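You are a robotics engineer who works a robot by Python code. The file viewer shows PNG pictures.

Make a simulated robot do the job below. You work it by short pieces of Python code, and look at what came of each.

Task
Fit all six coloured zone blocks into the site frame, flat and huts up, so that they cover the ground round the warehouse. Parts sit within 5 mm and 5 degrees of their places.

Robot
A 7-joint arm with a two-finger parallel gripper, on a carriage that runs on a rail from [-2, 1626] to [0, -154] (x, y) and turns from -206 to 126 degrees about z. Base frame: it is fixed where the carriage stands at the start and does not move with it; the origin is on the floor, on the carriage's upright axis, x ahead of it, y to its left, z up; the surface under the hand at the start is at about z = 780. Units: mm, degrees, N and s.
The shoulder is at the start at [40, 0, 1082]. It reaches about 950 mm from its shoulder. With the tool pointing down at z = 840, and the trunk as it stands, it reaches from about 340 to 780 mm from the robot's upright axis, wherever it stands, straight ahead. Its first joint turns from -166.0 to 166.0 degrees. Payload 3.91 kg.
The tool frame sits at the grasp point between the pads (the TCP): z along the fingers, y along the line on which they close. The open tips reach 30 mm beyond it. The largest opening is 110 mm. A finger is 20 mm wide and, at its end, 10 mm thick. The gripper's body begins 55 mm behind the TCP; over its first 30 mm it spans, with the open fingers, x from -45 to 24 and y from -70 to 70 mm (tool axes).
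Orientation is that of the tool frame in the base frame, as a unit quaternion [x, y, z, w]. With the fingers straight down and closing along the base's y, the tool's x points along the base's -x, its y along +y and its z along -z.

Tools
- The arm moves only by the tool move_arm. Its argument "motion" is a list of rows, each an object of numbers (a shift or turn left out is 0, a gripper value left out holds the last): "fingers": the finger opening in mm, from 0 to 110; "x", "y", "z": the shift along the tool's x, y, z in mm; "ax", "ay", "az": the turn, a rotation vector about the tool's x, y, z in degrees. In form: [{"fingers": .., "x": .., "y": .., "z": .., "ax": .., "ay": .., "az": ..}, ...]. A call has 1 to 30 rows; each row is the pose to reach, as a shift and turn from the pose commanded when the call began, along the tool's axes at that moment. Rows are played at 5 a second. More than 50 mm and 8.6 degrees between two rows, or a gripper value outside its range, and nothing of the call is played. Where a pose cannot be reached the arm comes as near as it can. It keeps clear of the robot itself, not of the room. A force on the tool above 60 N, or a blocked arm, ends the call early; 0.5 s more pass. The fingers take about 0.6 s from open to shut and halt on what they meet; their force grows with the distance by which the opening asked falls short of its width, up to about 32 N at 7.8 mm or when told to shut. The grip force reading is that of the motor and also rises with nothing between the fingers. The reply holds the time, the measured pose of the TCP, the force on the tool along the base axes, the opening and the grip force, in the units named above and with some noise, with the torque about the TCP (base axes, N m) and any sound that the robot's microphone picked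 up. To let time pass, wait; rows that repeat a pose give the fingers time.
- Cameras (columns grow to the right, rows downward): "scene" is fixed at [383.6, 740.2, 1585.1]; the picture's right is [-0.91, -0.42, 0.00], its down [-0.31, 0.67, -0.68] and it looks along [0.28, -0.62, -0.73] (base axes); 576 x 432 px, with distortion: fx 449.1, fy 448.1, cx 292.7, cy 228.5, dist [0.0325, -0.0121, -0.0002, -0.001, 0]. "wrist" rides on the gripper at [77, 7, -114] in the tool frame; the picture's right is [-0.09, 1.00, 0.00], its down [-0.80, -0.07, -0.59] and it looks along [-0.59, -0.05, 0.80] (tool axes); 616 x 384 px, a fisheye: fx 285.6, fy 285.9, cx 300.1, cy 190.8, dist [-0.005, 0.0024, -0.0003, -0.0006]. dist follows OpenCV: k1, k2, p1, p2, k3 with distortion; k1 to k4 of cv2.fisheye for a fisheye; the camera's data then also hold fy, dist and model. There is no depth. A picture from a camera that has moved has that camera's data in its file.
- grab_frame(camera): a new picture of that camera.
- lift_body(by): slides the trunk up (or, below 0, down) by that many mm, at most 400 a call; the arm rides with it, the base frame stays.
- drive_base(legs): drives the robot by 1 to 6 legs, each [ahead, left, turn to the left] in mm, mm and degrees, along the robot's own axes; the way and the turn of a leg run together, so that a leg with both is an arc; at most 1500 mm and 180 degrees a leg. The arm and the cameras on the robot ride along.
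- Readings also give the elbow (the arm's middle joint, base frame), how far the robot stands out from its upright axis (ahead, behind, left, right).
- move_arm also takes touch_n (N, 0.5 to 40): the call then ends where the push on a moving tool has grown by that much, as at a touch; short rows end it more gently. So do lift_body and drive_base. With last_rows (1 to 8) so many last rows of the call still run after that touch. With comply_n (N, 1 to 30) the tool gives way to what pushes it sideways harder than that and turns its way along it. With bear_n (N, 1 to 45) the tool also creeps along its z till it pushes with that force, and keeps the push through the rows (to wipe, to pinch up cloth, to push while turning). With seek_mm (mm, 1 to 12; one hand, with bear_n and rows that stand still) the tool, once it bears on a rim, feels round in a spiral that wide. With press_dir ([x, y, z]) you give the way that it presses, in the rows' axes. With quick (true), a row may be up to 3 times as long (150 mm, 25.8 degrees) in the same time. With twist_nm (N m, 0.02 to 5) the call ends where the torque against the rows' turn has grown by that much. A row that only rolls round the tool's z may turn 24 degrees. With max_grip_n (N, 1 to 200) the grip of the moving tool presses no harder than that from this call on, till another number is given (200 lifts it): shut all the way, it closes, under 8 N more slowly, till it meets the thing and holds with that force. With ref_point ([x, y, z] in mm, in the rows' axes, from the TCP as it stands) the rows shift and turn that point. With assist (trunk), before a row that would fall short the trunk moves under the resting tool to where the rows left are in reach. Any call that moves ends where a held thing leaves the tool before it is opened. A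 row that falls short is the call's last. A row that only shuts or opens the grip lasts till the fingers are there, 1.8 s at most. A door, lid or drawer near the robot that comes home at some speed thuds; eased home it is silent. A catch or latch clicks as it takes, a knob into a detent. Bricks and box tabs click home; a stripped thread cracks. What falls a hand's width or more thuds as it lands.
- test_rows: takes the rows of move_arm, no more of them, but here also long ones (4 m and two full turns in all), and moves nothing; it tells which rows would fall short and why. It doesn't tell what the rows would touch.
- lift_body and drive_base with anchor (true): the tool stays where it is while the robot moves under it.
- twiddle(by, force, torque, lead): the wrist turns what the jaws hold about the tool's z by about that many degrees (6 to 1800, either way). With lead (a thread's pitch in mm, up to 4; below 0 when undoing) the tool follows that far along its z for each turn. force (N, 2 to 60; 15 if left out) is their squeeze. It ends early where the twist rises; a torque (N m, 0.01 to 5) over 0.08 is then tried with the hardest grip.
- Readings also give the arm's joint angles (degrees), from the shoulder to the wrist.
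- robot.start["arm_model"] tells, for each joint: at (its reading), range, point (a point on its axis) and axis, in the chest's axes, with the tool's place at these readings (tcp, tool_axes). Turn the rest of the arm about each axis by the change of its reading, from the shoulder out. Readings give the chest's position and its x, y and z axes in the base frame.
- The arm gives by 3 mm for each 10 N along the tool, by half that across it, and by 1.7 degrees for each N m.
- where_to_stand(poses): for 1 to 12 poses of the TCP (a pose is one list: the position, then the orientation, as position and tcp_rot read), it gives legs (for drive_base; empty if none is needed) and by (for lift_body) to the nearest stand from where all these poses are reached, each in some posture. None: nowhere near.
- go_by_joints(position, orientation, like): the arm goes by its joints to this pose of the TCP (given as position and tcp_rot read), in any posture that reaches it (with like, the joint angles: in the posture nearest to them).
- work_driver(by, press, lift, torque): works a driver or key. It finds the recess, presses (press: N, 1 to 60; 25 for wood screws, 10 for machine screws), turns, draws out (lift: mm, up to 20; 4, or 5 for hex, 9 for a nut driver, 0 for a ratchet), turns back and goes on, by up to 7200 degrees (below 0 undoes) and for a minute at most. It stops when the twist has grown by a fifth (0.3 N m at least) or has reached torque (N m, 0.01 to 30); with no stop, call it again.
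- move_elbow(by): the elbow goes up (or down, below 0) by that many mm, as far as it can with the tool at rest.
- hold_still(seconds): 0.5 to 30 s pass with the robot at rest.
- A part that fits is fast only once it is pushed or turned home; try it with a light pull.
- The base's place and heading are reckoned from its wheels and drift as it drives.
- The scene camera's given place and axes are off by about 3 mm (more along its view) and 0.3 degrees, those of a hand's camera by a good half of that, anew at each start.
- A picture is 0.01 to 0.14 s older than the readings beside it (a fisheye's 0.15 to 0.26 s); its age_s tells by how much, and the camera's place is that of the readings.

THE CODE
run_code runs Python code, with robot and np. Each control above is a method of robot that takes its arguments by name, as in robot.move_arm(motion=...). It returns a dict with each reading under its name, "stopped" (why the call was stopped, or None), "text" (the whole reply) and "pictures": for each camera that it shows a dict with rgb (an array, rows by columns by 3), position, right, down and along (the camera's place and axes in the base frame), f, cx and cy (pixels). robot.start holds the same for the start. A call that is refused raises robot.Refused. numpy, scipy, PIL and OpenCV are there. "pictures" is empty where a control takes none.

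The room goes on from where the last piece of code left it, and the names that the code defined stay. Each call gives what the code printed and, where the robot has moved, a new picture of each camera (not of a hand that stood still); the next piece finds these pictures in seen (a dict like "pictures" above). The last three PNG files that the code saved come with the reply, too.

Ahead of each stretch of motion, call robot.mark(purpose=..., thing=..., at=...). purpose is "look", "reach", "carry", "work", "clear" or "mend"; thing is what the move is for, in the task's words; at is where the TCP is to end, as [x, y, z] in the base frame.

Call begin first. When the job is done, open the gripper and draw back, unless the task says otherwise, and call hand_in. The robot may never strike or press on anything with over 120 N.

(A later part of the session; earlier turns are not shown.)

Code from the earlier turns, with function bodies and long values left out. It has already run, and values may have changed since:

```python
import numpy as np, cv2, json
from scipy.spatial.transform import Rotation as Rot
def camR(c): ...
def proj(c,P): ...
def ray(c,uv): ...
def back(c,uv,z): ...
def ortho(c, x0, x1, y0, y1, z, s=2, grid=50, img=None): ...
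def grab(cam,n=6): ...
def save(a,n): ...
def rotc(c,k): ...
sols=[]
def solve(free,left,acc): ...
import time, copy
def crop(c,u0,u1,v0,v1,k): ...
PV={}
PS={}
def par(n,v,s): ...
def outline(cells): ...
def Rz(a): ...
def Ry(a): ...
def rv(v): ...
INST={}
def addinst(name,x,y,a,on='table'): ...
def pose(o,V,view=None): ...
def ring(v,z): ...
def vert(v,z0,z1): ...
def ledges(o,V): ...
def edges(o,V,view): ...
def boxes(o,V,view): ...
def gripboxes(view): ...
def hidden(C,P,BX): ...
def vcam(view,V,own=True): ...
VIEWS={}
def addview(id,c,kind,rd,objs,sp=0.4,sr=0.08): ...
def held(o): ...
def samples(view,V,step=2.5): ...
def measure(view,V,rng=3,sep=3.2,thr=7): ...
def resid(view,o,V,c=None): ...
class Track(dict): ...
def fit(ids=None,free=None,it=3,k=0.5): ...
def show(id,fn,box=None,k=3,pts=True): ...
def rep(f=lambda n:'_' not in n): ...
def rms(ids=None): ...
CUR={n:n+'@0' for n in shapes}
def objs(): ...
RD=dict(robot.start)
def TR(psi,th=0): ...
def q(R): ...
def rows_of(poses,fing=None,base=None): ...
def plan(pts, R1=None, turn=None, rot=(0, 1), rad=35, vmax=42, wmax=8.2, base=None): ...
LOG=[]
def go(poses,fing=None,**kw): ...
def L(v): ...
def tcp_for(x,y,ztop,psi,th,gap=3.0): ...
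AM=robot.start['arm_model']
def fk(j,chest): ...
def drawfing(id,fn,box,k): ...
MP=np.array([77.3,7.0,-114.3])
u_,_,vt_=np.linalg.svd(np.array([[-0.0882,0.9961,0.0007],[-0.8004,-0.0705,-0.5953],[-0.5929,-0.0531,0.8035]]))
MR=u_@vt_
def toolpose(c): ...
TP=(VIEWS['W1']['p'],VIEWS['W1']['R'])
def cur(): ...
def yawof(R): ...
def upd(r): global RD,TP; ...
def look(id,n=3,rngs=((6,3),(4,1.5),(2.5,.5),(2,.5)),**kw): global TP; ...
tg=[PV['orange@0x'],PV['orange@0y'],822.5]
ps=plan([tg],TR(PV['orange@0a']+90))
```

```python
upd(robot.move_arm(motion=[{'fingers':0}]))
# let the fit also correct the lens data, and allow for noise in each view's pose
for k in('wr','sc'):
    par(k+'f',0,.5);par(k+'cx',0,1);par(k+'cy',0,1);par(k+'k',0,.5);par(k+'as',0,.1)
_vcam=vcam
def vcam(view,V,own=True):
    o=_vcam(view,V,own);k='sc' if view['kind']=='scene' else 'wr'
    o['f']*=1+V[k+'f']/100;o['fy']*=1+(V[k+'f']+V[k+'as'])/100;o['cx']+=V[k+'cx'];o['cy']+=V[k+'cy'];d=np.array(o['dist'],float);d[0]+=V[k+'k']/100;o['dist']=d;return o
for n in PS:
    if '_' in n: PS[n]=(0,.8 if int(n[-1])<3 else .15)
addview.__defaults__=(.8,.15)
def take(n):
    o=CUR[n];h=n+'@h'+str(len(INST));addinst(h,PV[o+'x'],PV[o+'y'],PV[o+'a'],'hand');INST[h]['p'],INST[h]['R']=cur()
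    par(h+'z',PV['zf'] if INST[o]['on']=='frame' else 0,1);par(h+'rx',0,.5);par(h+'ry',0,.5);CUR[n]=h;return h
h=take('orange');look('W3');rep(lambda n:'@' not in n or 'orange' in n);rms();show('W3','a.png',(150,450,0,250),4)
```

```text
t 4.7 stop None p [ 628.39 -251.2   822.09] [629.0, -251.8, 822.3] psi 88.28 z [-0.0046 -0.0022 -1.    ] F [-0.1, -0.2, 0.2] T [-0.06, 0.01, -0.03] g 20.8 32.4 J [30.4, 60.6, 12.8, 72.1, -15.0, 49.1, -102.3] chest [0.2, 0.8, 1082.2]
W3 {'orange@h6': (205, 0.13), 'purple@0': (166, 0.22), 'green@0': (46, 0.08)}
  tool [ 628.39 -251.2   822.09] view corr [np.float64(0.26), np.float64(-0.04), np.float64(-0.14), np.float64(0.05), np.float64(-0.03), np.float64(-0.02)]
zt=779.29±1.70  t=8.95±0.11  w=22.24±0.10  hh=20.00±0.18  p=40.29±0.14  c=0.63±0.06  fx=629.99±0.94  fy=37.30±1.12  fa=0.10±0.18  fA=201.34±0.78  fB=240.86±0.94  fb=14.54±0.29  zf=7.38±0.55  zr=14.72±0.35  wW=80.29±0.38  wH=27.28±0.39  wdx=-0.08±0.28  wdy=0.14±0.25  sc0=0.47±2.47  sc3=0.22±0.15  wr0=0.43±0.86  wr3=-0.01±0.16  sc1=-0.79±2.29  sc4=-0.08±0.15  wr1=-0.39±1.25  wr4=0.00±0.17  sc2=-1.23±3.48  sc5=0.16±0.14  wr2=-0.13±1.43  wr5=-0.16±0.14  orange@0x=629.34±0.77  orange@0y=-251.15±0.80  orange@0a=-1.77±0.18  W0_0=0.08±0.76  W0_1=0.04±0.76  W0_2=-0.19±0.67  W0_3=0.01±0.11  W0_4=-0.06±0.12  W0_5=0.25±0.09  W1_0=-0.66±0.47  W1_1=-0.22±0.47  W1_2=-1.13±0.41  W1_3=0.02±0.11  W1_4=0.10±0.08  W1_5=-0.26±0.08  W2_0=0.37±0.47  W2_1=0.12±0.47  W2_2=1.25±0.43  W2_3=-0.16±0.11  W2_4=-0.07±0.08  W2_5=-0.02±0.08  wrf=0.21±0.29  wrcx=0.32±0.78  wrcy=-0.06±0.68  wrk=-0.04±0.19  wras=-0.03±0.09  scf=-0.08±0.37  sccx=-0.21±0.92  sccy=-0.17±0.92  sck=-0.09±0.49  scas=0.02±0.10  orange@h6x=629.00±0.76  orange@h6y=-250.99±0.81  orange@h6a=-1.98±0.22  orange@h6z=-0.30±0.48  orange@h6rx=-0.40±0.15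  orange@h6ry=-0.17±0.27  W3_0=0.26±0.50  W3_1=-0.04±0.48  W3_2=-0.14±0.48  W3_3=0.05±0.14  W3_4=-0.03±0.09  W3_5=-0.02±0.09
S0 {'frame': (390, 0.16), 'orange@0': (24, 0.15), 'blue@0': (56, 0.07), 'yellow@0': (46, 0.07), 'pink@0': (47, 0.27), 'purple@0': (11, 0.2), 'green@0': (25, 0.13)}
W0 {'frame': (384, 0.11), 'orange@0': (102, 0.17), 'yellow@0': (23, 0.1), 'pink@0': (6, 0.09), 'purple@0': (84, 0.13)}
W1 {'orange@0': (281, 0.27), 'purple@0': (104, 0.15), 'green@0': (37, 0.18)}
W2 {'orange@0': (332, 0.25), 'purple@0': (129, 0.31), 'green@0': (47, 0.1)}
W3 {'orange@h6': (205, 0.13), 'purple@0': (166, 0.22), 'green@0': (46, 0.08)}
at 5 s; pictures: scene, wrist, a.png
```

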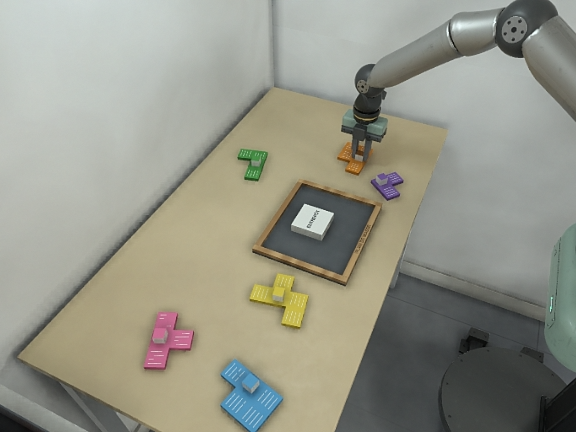

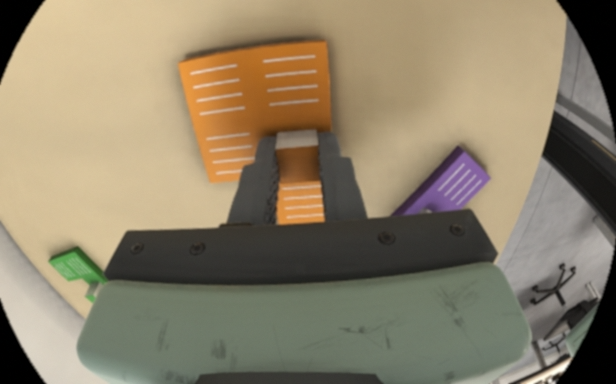

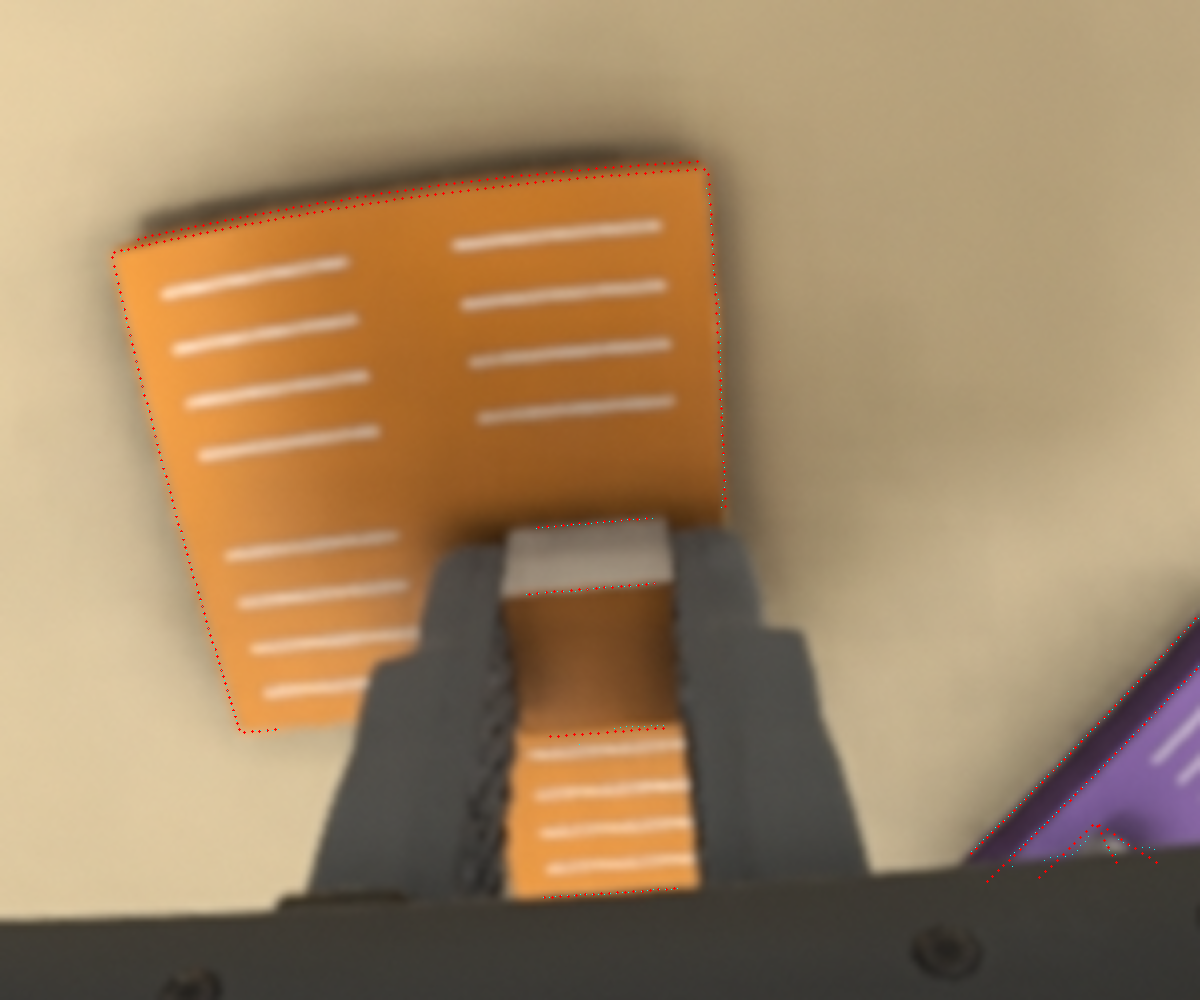

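```python
for i in range(3): PS[f'W1_{i}']=(0,1.5);PS[f'W2_{i}']=(0,1.5)
PS['p']=(40,.05)
SOL=sols[0]
def goal(n,zb,dx=0,dy=0,da=0):
    (i,j),k=SOL[n];p=np.array([PV['fx'],PV['fy'],PV['zt']+zb])+Rz(PV['fa'])@[(i-2)*PV['p']+dx,(j-2.5)*PV['p']+dy,0]
    return p,Rz(PV['fa']+90*k+da)
def inhand(n):
    p,R=pose(CUR[n],PV,dict(p=np.zeros(3),R=np.eye(3)));return p,R
def toolgoal(n,zb,dx=0,dy=0,da=0,vid=None):
    pg,Rg=goal(n,zb,dx,dy,da);ph,Rh=inhand(n);R=Rg@Rh.T;p=pg-R@ph
    if vid: e=np.array([PV[f'{vid}_{i}'] for i in range(6)]);p=p-e[:3];R=rv(e[3:]).T@R
    return p,R
def err(n,vid):
    v=VIEWS[vid];e=np.array([PV[f'{vid}_{i}'] for i in range(6)]);ph,Rh=inhand(n);R=rv(e[3:])@v['R'];p=v['p']+e[:3]+R@ph
    pg,Rg=goal(n,PV['zf']);a=Rot.from_matrix(R@Rh@Rg.T).as_rotvec(degrees=True);print(n,'off its place by',(p-pg).round(2),'turn',a.round(2));return p-pg,a
fit()
p,R=toolgoal('orange',35);p0,_=cur()
ps=plan([p0+[0,0,60],[p[0],p[1],p0[2]+60],p],R,turn=-180,rot=(.05,.95),rad=30);ps.append(ps[-1])
print(len(ps),robot.test_rows(motion=rows_of(ps[:30]))['text'])
robot.mark(purpose='carry',thing='orange zone block',at=L(toolgoal('orange',PV['zf'])[0]))
go(ps)
look('W4');rep(lambda n:'_' not in n and('@' not in n or 'orange' in n));err('orange','W4');show('W4','a.png',(100,500,0,250),3.5)
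```

```text
26 every row is in reach
t 10.3 stop None p [710.02  97.14 857.59] [711.0, 96.8, 857.0] psi -89.96 z [ 0.0146 -0.0049 -0.9999] F [-0.2, -0.1, -1.4] T [0.01, 0.0, 0.02] g 20.8 32.5 J [-20.3, 64.4, -24.7, 61.1, 25.6, 58.6, 85.3] chest [0.3, 0.8, 1082.3]
W4 {'frame': (555, 0.21), 'orange@h6': (186, 0.24)}
  tool [710.02  97.14 857.59] view corr [np.float64(0.13), np.float64(0.04), np.float64(-0.04), np.float64(-0.02), np.float64(-0.0), np.float64(0.06)]
zt=780.31±1.64  t=8.91±0.11  w=22.10±0.08  hh=19.91±0.15  p=40.02±0.05  c=0.58±0.06  fx=629.26±0.60  fy=36.44±0.55  fa=0.07±0.16  fA=200.48±0.52  fB=240.85±0.59  fb=13.95±0.20  zf=6.41±0.35  zr=14.99±0.31  wW=79.49±0.28  wH=27.26±0.32  wdx=0.08±0.21  wdy=0.01±0.19  sc0=0.68±2.29  sc3=0.19±0.14  wr0=0.87±0.75  wr3=-0.07±0.14  sc1=-1.21±2.16  sc4=-0.13±0.14  wr1=-0.05±1.12  wr4=-0.02±0.16  sc2=0.59±3.29  sc5=0.19±0.13  wr2=0.46±1.38  wr5=-0.12±0.13  orange@0x=628.73±0.60  orange@0y=-250.75±0.54  orange@0a=-1.72±0.16  wrf=0.22±0.26  wrcx=0.24±0.77  wrcy=-0.46±0.63  wrk=-0.01±0.18  wras=-0.01±0.08  scf=0.21±0.33  sccx=-0.29±0.92  sccy=-0.14±0.92  sck=-0.06±0.49  scas=0.02±0.10  orange@h6x=628.42±0.59  orange@h6y=-250.87±0.58  orange@h6a=-1.76±0.19  orange@h6z=-0.36±0.48  orange@h6rx=-0.51±0.12  orange@h6ry=-0.01±0.23
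orange off its place by [ 1.32 -0.04 28.7 ] turn [ 0.08 -0.55 -0.01]
at 10 s; pictures: scene, wrist, a.png
```

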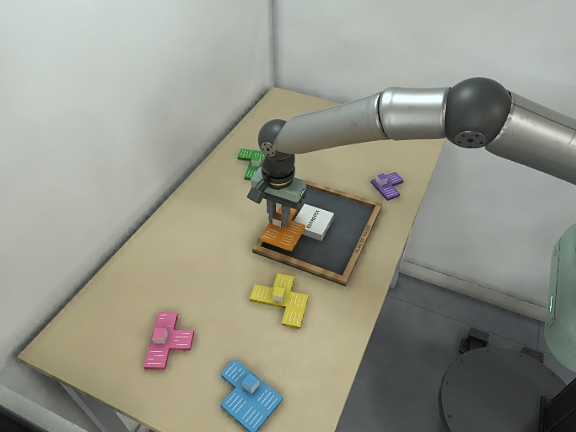

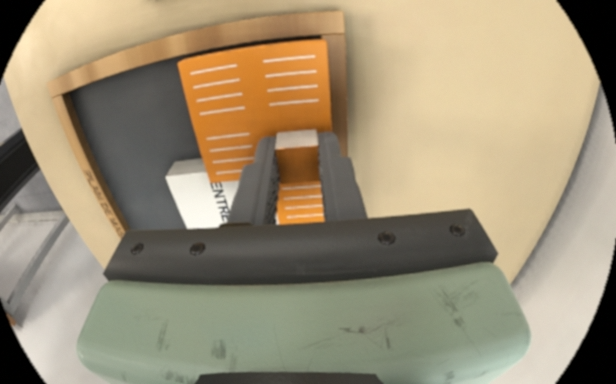

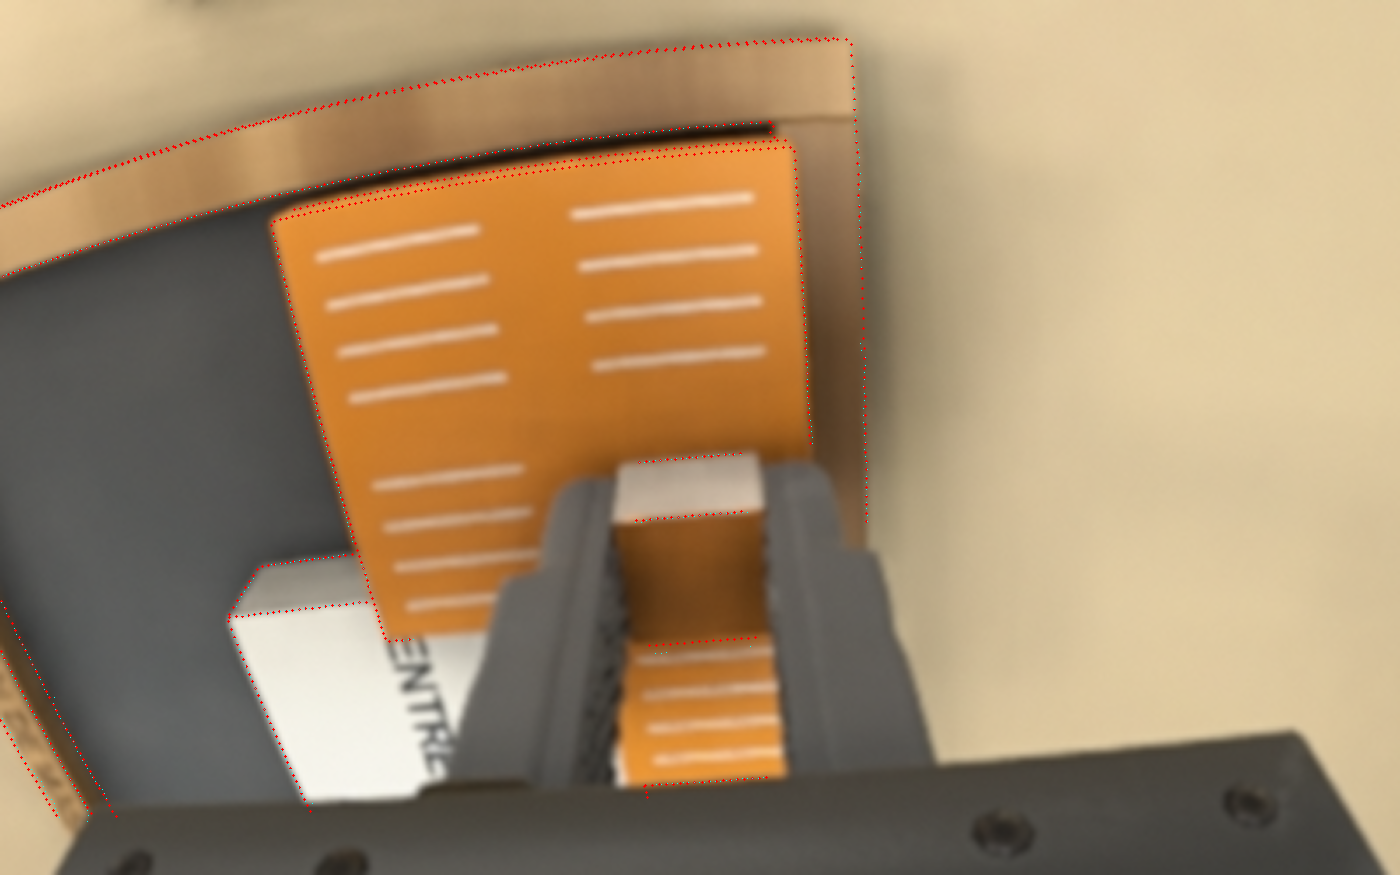

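```python
def down(n,vid,zb,dx=0,dy=0,da=0,first=None,step=4,dwell=1):
    p0,R0=cur();p,R=toolgoal(n,zb,dx,dy,da,vid);H=p0[2]-p[2];k=max(2,int(np.ceil(H/step)))
    zs=np.linspace(p0[2],p[2],k+1)[1:] if first is None else np.linspace(p0[2]-first,p[2],k+1)
    ps=[(np.array([p[0],p[1],z]),R) for z in zs];print('aim',p.round(2),'psi %.2f'%yawof(R),R[:,2].round(4));return ps+[ps[-1]]*dwell
go(down('orange','W4',18,.2,.2,first=2),touch_n=4)
look('W5',rngs=((3,1),(2,.5),(2,.5)));err('orange','W5');show('W5','a.png',(100,500,0,250),3.5)
```

```text
aim [709.3   97.44 840.48] psi -89.95 [ 0.0049 -0.0062 -1.    ]
t 11.8 stop None p [711.02  98.19 842.12] [710.8, 97.4, 841.7] psi -89.88 z [ 0.0022 -0.0017 -1.    ] F [1.1, -0.4, -0.5] T [-0.03, -0.02, 0.0] g 20.8 32.0 J [-19.9, 66.1, -24.2, 60.1, 25.9, 58.6, 85.3] chest [0.3, 0.8, 1082.2]
W5 {'frame': (454, 0.19), 'orange@h6': (183, 0.19)}
  tool [711.02  98.19 842.12] view corr [np.float64(-0.17), np.float64(-0.37), np.float64(0.84), np.float64(0.04), np.float64(0.06), np.float64(-0.06)]
orange off its place by [ 1.29  0.54 14.63] turn [ 0.37  0.23 -0.06]
at 12 s; pictures: scene, wrist, a.png
```

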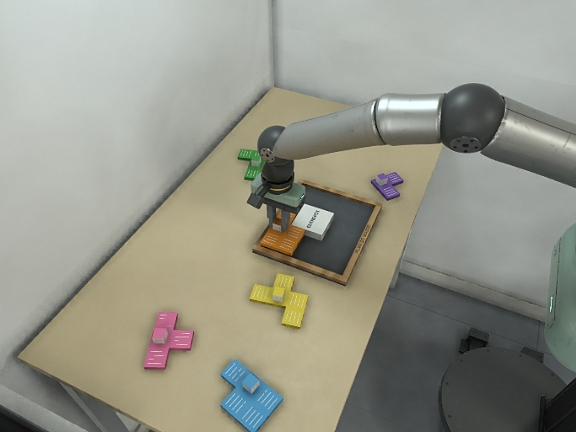

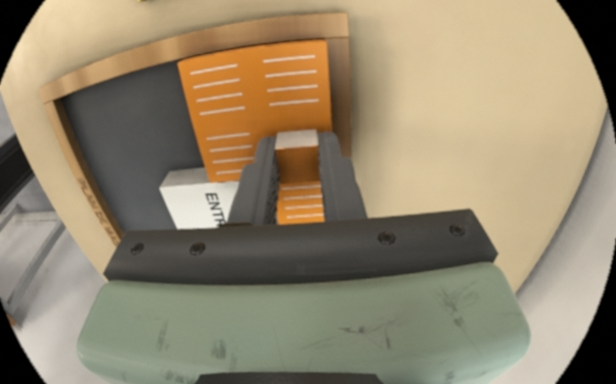

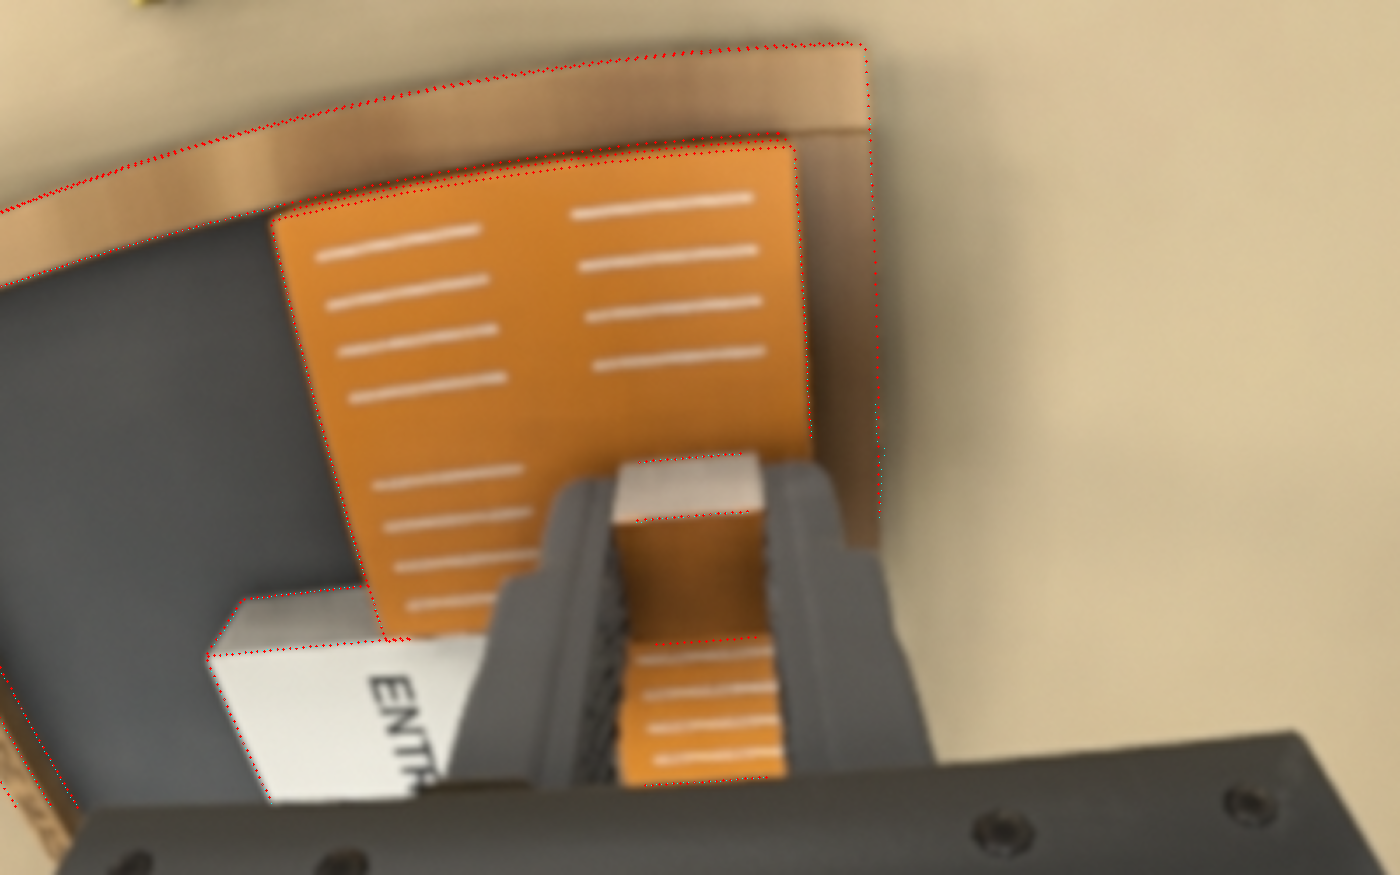

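```python
print(toolpose(seen['wrist'])[0],seen['wrist']['age_s'])
time.sleep(.5)
look('W6',rngs=((3,1),(2,.5),(2,.5)));err('orange','W6');print(VIEWS['W6']['cam']['age_s'])
print(np.abs(VIEWS['W6']['cam']['rgb']-VIEWS['W5']['cam']['rgb']).max())
```

```text
[711.01717212  98.19249264 842.11579496] 0.18
W6 {'frame': (471, 0.2), 'orange@h6': (184, 0.18)}
  tool [711.02  98.19 842.12] view corr [np.float64(-0.13), np.float64(-0.24), np.float64(0.69), np.float64(0.04), np.float64(0.04), np.float64(-0.04)]
orange off its place by [ 1.29  0.57 14.71] turn [ 0.41  0.21 -0.07]
0.18
20.0
at 12 s; pictures: none, as the robot has not moved
```

```python
def comp(C,base,tg): return C[0]+C[1]@base[1].T@(np.array(tg[0])-base[0]),C[1]@base[1].T@tg[1]
def Rfrom(psi,z):
    R=TR(psi);z=np.array(z)/np.linalg.norm(z);return rv(np.degrees(np.cross(R[:,2],z)))@R
VP=lambda i:(VIEWS[i]['p'],VIEWS[i]['R'])
mv=[((np.array([503,-294.7,1059.9]),TR(0)),([629,-252.3,870],TR(88.1)),'W1'),(VP('W1'),(tg,TR(88.47)),'W3'),(VP('W3'),(p,R),'W4'),(VP('W4'),([709.3,97.44,840.48],Rfrom(-89.95,[.0049,-.0062,-1])),'W5')]
print(VP('W0'))
for C in(VP('W0'),(np.array([502.5,-294.7,1061]),TR(0))):
    for b,t_,i in mv:
        C=comp(C,b,t_);print(i,C[0].round(2),(VP(i)[0]-C[0]).round(2),Rot.from_matrix(VP(i)[1]@C[1].T).as_rotvec(degrees=True).round(2))
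CMD=C
for rd in LOG:
    f_=fk(rd['joint angles'],rd['chest position']);print((f_[0]-rd['TP'][0]).round(2),(rd['position']-rd['TP'][0]).round(2),Rot.from_matrix(Rot.from_quat(rd['tcp_rot']).as_matrix()@rd['TP'][1].T).as_rotvec(degrees=True).round(2))
```

```text
(array([ 501.96715676, -294.2850025 , 1061.78303177]), array([[-9.99999954e-01,  1.13714648e-04, -2.80347296e-04],
       [ 1.13901525e-04,  9.99999771e-01, -6.66662372e-04],
       [ 2.80271422e-04, -6.66694274e-04, -9.99999738e-01]]))
W1 [ 627.92 -252.03  871.82] [ 0.42 -0.86 -1.25] [ 0.16 -0.07  0.33]
W3 [ 628.94 -250.19  823.75] [-0.55 -1.01 -1.66] [0.03 0.19 0.14]
W4 [711.31  97.91 859.38] [-1.29 -0.77 -1.79] [-0.07 -0.2  -0.14]
W5 [710.53  98.23 842.28] [ 0.49 -0.04 -0.16] [ 0.19 -0.05 -0.07]
W1 [ 628.5 -252.3  871.1] [-0.16 -0.59 -0.53] [ 0.12 -0.06  0.32]
W3 [ 629.53 -250.43  823.03] [-1.14 -0.77 -0.94] [-0.01  0.21  0.13]
W4 [711.85  97.65 858.92] [-1.84 -0.52 -1.33] [-0.11 -0.18 -0.15]
W5 [711.08  97.99 841.81] [-0.06  0.2   0.3 ] [ 0.15 -0.03 -0.08]
Traceback (most recent call last):
  File "code16", line 13, in <module>
    f_=fk(rd['joint angles'],rd['chest position']);print((f_[0]-rd['TP'][0]).round(2),(rd['position']-rd['TP'][0]).round(2),Rot.from_matrix(Rot.from_quat(rd['tcp_rot']).as_matrix()@rd['TP'][1].T).as_rotvec(degrees=True).round(2))
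                                                                ~~^^^^^^
KeyError: 'TP'
at 12 s; pictures: none, as the robot has not moved
```

```python
del VIEWS['W6']
go(down('orange','W5',PV['zf']-.5,-.3,-.1,first=2,step=3),touch_n=4)
look('W6',rngs=((3,1),(2,.5),(2,.5)));err('orange','W6');show('W6','a.png',(100,500,0,250),3.5)
```

```text
aim [709.28  97.83 826.94] psi -89.81 [ 0.0061 -0.0087 -0.9999]
t 13.6 stop None p [709.14  98.03 828.95] [709.1, 96.7, 828.8] psi -89.90 z [ 0.0045 -0.0049 -1.    ] F [0.7, -0.9, 3.4] T [0.19, 0.07, 0.01] g 20.8 32.5 J [-19.8, 67.1, -23.9, 60.2, 26.0, 57.2, 85.2] chest [0.1, 0.7, 1082.3]
W6 {'frame': (491, 0.19), 'orange@h6': (144, 0.17)}
  tool [709.14  98.03 828.95] view corr [np.float64(0.17), np.float64(-0.16), np.float64(-0.25), np.float64(0.01), np.float64(-0.03), np.float64(0.01)]
orange off its place by [-0.03  0.35  0.36] turn [ 0.18 -0.02 -0.07]
at 14 s; pictures: scene, wrist, a.png
```

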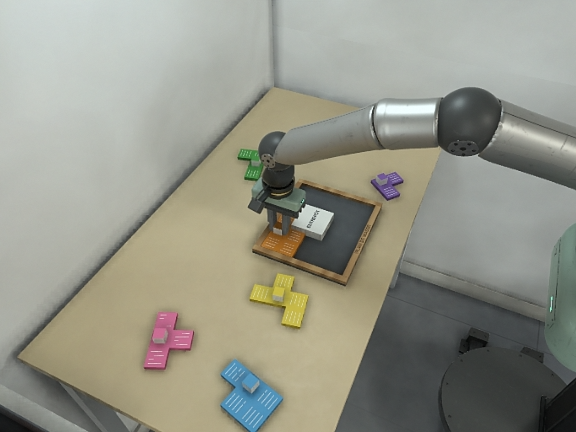

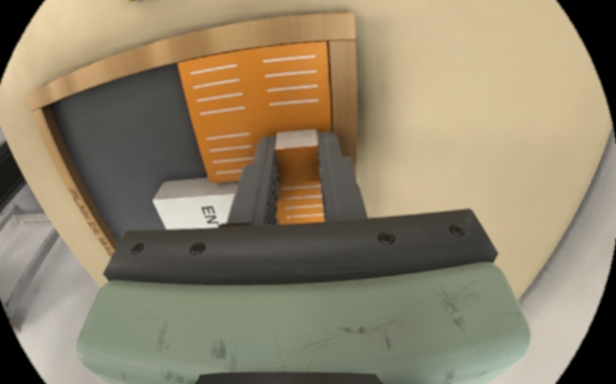

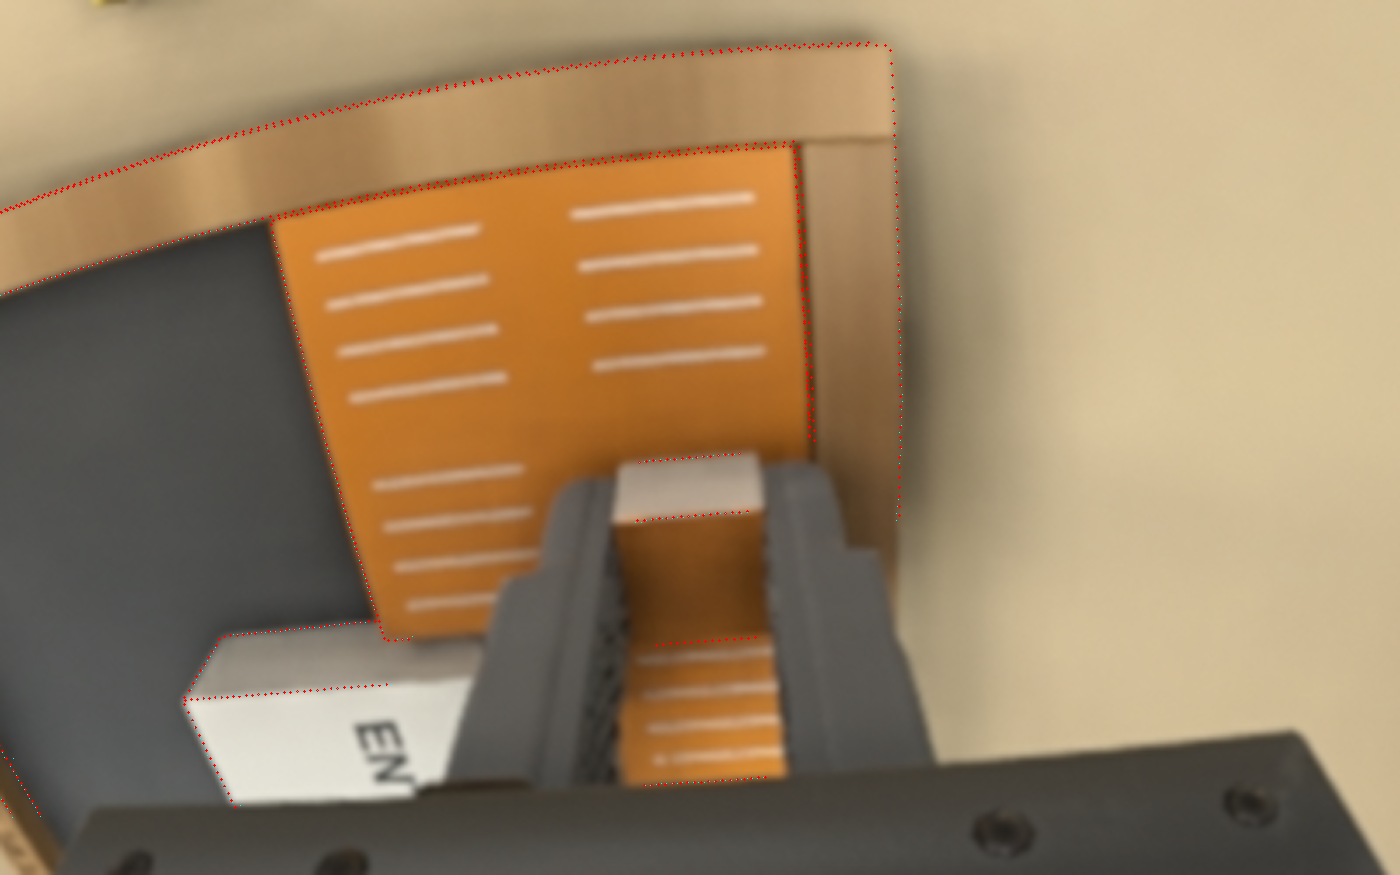

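```python
def take(n):
    o=CUR[n];h=n+'@h'+str(len(INST));addinst(h,PV[o+'x'],PV[o+'y'],PV[o+'a'],'hand');INST[h]['p'],INST[h]['R']=cur()
    par(h+'z',PV['zf'] if INST[o]['on']=='frame' else 0,.7);par(h+'rx',0,.1);par(h+'ry',0,.1);CUR[n]=h;return h
def put(n,vid):
    d,a=err(n,vid);p,R=goal(n,0);o=n+'@f'+str(len(INST));addinst(o,p[0]+d[0],p[1]+d[1],PV['fa']+90*SOL[n][1]+a[2],'frame');CUR[n]=o
    for k in'xya': PS[o+k]=(PV[o+k],.6)
def release(n,vid,g=44,up=32):
    put(n,vid);p,R=cur();robot.mark(purpose='clear',thing=n+' zone block',at=L(p+[0,0,up]))
    go([(p,R)]+[(p+[0,0,up*f],R) for f in(.3,1)],g)
release('orange','W6')
b=np.array([PV['blue@0x'],PV['blue@0y'],0]);p0,_=cur()
robot.mark(purpose='reach',thing='blue zone block',at=L(b+[0,0,822]))
ps=plan([(p0+b+[0,0,858])/2+[0,0,25],b+[0,0,858]],TR(PV['blue@0a']-90),rad=300);go(ps+ps[-1:],44)
look('W7');rep(lambda n:'blue' in n);show('W7','a.png',(0,616,0,260),2.4)
```

```text
orange off its place by [-0.03  0.35  0.36] turn [ 0.18 -0.02 -0.07]
t 14.8 stop None p [707.41  98.44 860.3 ] [709.3, 98.4, 858.8] psi -89.85 z [ 0.0088 -0.0109 -0.9999] F [0.0, 0.0, 0.7] T [-0.01, 0.02, 0.02] g 44.1 0.0 J [-20.7, 63.9, -24.7, 61.7, 25.1, 58.8, 85.6] chest [0.2, 0.7, 1082.3]
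t 17.7 stop None p [592.91 453.42 855.29] [592.9, 453.9, 855.8] psi -103.57 z [-4.0e-04 -2.5e-03 -1.0e+00] F [0.3, 0.2, -0.2] T [-0.01, 0.01, 0.01] g 44.1 0.0 J [-49.0, 73.0, -27.8, 42.9, 28.4, 68.9, 132.7] chest [0.9, 1.0, 1081.2]
W7 {'blue@0': (303, 0.18), 'pink@0': (373, 0.11)}
  tool [592.91 453.42 855.29] view corr [np.float64(0.29), np.float64(0.2), np.float64(0.52), np.float64(-0.07), np.float64(0.12), np.float64(0.07)]
blue@0x=592.78±0.87  blue@0y=455.52±0.78  blue@0a=-14.12±0.16
at 18 s; pictures: scene, wrist, a.png
```

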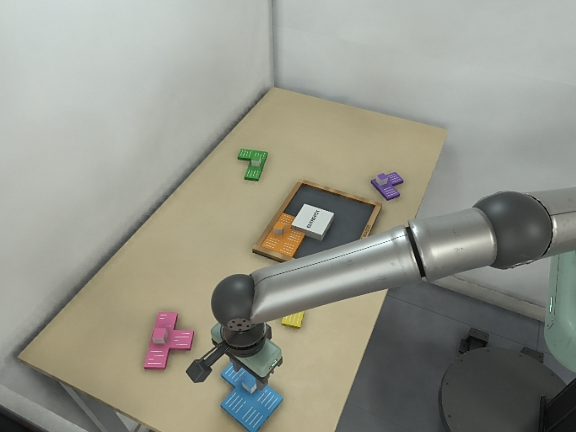

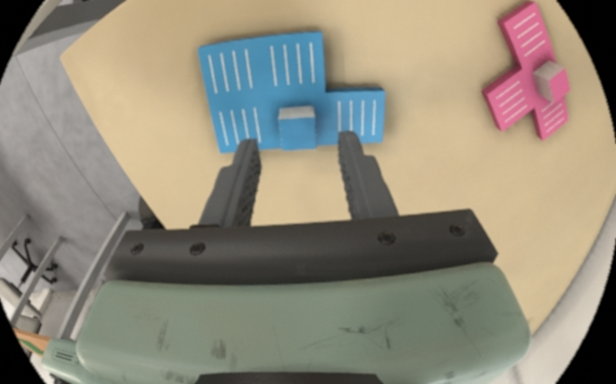

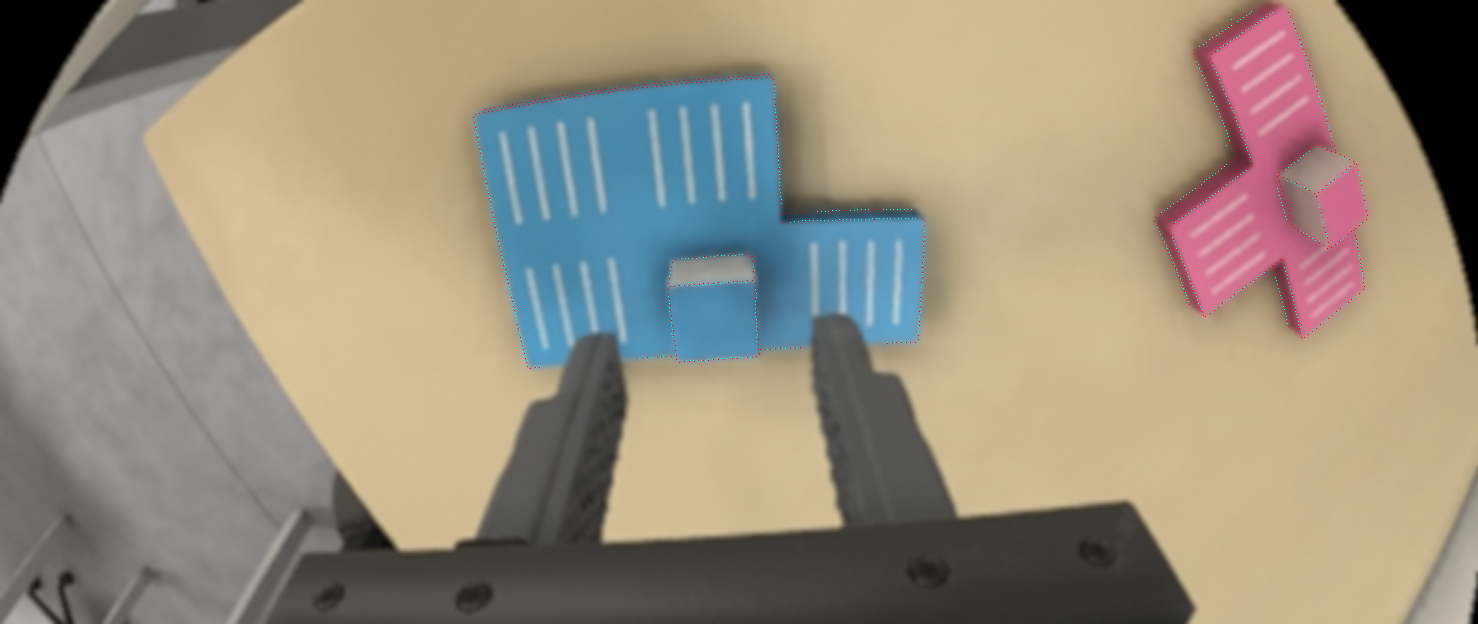

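```python
def corr(vid): return np.array([PV[f'{vid}_{i}'] for i in range(6)])
def grasp(n,vid,k,th=0,gap=3.3):
    o=CUR[n];e=corr(vid);p,R=tcp_for(PV[o+'x'],PV[o+'y'],PV['zt']+PV['t'],PV[o+'a']+90*k,th,gap);p=p-e[:3];R=rv(e[3:]).T@R
    print('aim',p.round(2));ps=plan([p],R);g=RD['grip_width']
    return go(ps+[ps[-1]],list(np.linspace(g,38,len(ps)))+[0])
grasp('blue','W7',-1)
h=take('blue');look('W8');rep(lambda n:'blue' in n);show('W8','a.png',(100,500,0,250),3.5)
```

```text
aim [592.49 455.32 821.79]
t 19.0 stop None p [595.09 455.92 822.93] [595.0, 454.7, 822.4] psi -104.65 z [ 0.0044  0.0091 -0.9999] F [-0.3, 0.1, -0.1] T [-0.01, 0.04, 0.02] g 21.1 31.7 J [-48.5, 75.9, -27.1, 42.2, 29.1, 66.1, 133.5] chest [1.0, 1.0, 1081.1]
W8 {'blue@h8': (315, 0.19), 'pink@0': (339, 0.17)}
  tool [595.09 455.92 822.93] view corr [np.float64(-1.07), np.float64(-0.22), np.float64(-0.38), np.float64(0.04), np.float64(0.09), np.float64(0.03)]
blue@0x=593.48±0.75  blue@0y=455.61±0.69  blue@0a=-14.22±0.16  blue@h8x=595.14±0.51  blue@h8y=456.15±0.49  blue@h8a=-14.35±0.13  blue@h8z=0.27±0.32  blue@h8rx=0.09±0.09  blue@h8ry=-0.06±0.09
at 19 s; pictures: scene, wrist, a.png
```

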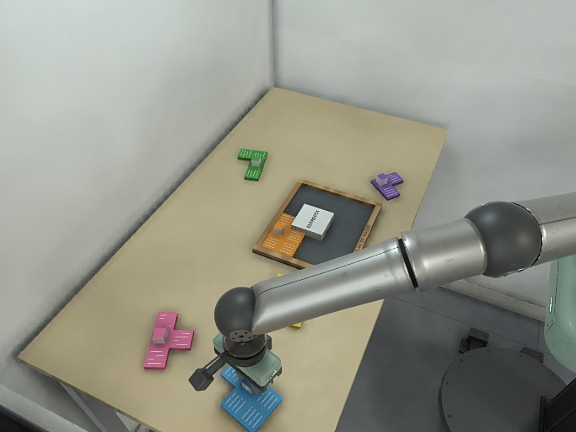

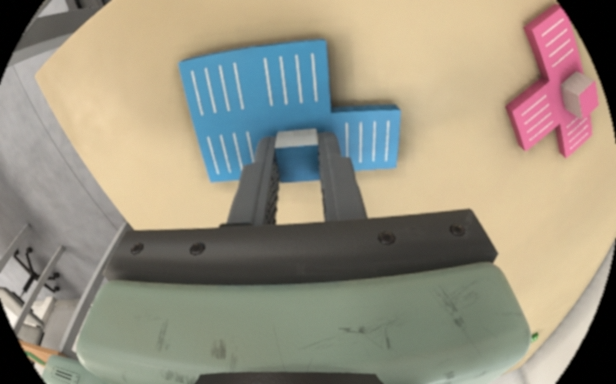

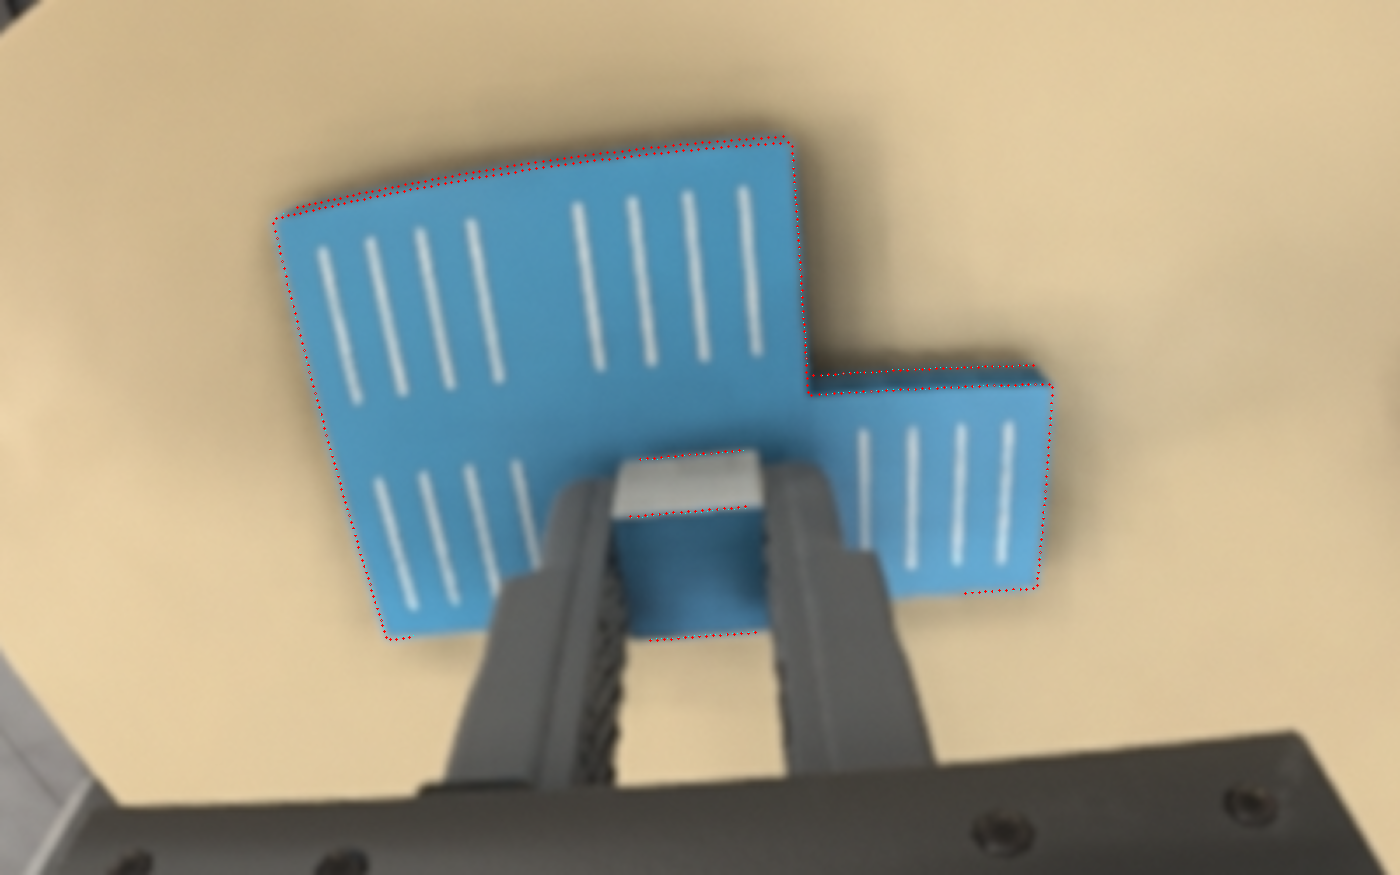

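```python
def carry(n,turn,zh=33,lift=62,dx=0,dy=0,rot=(.05,.92),test=False,via=None):
    p,R=toolgoal(n,zh+9,dx,dy);p0,_=cur()
    ps=plan((via or [p0+[0,0,lift]])+[[p[0],p[1],p[2]-zh-9+lift],p],R,turn=turn,rot=rot,rad=30)
    ps+=[(p-[0,0,d],R) for d in(4,7,8.5,9)]
    print(len(ps),'aim',ps[-1][0].round(2),R[:,2].round(4),yawof(R))
    if test: return ps
    robot.mark(purpose='carry',thing=n+' zone block',at=L(toolgoal(n,PV['zf'])[0]))
    return go(ps)
carry('blue',104)
look('W9');rep(lambda n:'_' not in n and('@' not in n or '@f' in n));err('blue','W9');show('W9','a.png',(100,560,0,250),3.2)
```

```text
21 aim [709.45 -23.24 855.66] [-0.0082  0.0014 -1.    ] -0.2317057552467714
t 23.4 stop None p [710.06 -21.74 857.63] [710.8, -22.8, 858.0] psi -0.23 z [-0.0157 -0.0037 -0.9999] F [0.1, -0.3, 0.3] T [0.02, -0.03, 0.0] g 21.1 31.6 J [-1.7, 61.8, -7.2, 61.8, 7.2, 57.6, -5.4] chest [1.1, 1.0, 1081.3]
W9 {'frame': (447, 0.17), 'orange@f7': (92, 0.22), 'blue@h8': (213, 0.33), 'yellow@0': (92, 0.16), 'pink@0': (21, 0.24)}
  tool [710.06 -21.74 857.63] view corr [np.float64(-0.41), np.float64(-0.5), np.float64(0.33), np.float64(0.01), np.float64(0.05), np.float64(0.19)]
zt=779.82±1.59  t=9.19±0.06  w=21.65±0.05  hh=20.12±0.07  p=40.02±0.04  c=0.52±0.03  fx=629.30±0.33  fy=36.66±0.32  fa=0.11±0.10  fA=200.98±0.36  fB=240.81±0.39  fb=13.87±0.10  zf=6.36±0.22  zr=15.21±0.21  wW=79.10±0.20  wH=27.44±0.23  wdx=0.00±0.14  wdy=-0.05±0.14  sc0=0.80±1.71  sc3=0.22±0.13  wr0=0.89±0.51  wr3=-0.10±0.11  sc1=-1.55±1.95  sc4=-0.14±0.13  wr1=-0.13±1.01  wr4=0.04±0.13  sc2=0.27±2.98  sc5=0.20±0.09  wr2=0.37±1.30  wr5=-0.02±0.09  wrf=0.26±0.17  wrcx=-0.02±0.63  wrcy=-0.86±0.50  wrk=-0.13±0.09  wras=-0.06±0.07  scf=0.14±0.31  sccx=-0.18±0.89  sccy=-0.20±0.90  sck=-0.07±0.48  scas=0.02±0.09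  orange@f7x=709.31±0.33  orange@f7y=97.45±0.33  orange@f7a=180.39±0.22
blue off its place by [-0.48  0.75 29.14] turn [-0.25  0.55  0.18]
at 23 s; pictures: scene, wrist, a.png
```

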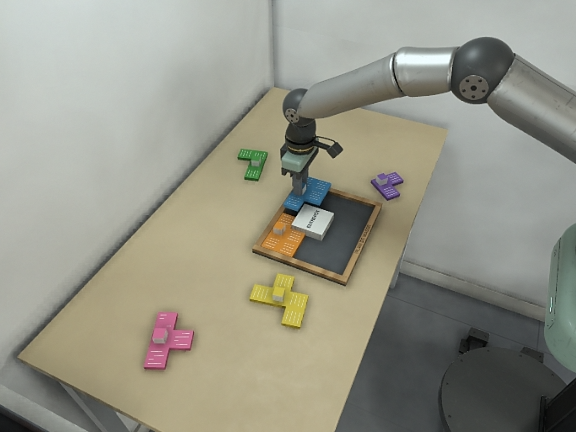

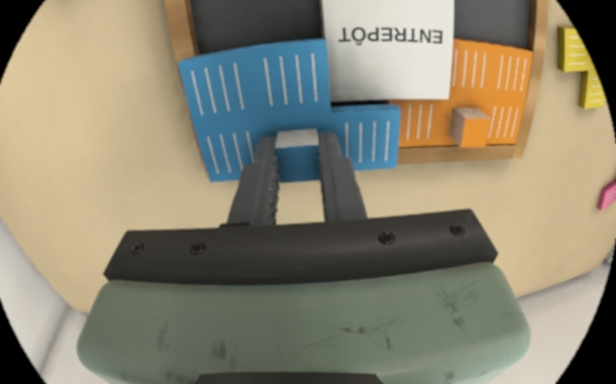

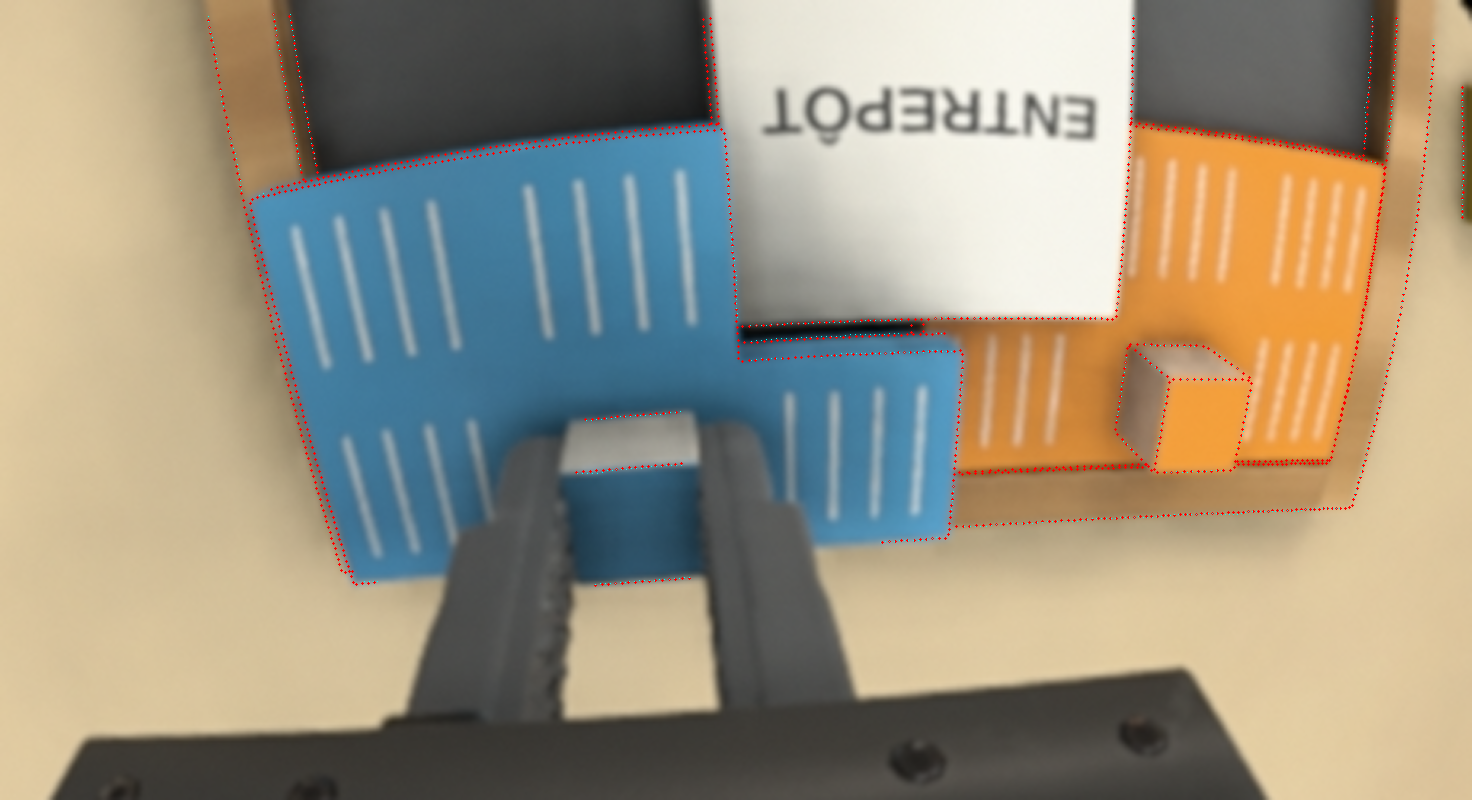

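```python
def fresh(n,old,vid):
    VIEWS[old]['meas'].pop(CUR[n],None);VIEWS[old]['skip'].append(CUR[n]);fit(it=1);measure(VIEWS[vid],PV,2);fit(it=1);rms([vid]);return err(n,vid)
fresh('blue','W8','W9')
go(down('blue','W9',18,.1,-.1,first=2.5),touch_n=4)
QL=((3,1),(2,.5),(2,.5))
look('W10',rngs=QL);err('blue','W10');show('W10','a.png',(100,560,0,250),3.2)
```

```text
W9 {'frame': (446, 0.17), 'orange@f7': (98, 0.27), 'blue@h8': (208, 0.34), 'yellow@0': (93, 0.16), 'pink@0': (21, 0.25)}
blue off its place by [-0.52  0.74 29.35] turn [-0.29  0.46  0.26]
aim [710.35 -22.8  839.98] psi -0.49 [-0.0077  0.0015 -1.    ]
t 25.1 stop None p [710.33 -21.98 839.53] [710.4, -23.5, 839.1] psi -0.20 z [-7.4e-03  8.0e-04 -1.0e+00] F [0.8, -0.5, -0.8] T [-0.03, 0.0, -0.04] g 21.1 31.8 J [-1.5, 63.1, -6.8, 62.3, 7.4, 55.4, -5.7] chest [1.1, 1.0, 1081.3]
W10 {'frame': (532, 0.18), 'orange@f7': (99, 0.31), 'blue@h8': (170, 0.18), 'yellow@0': (30, 0.21), 'pink@0': (5, 0.16)}
  tool [710.33 -21.98 839.53] view corr [np.float64(-0.51), np.float64(-0.73), np.float64(0.44), np.float64(0.01), np.float64(0.03), np.float64(0.12)]
blue off its place by [-0.41  0.11 11.79] turn [-0.04  0.03  0.15]
at 25 s; pictures: scene, wrist, a.png
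```

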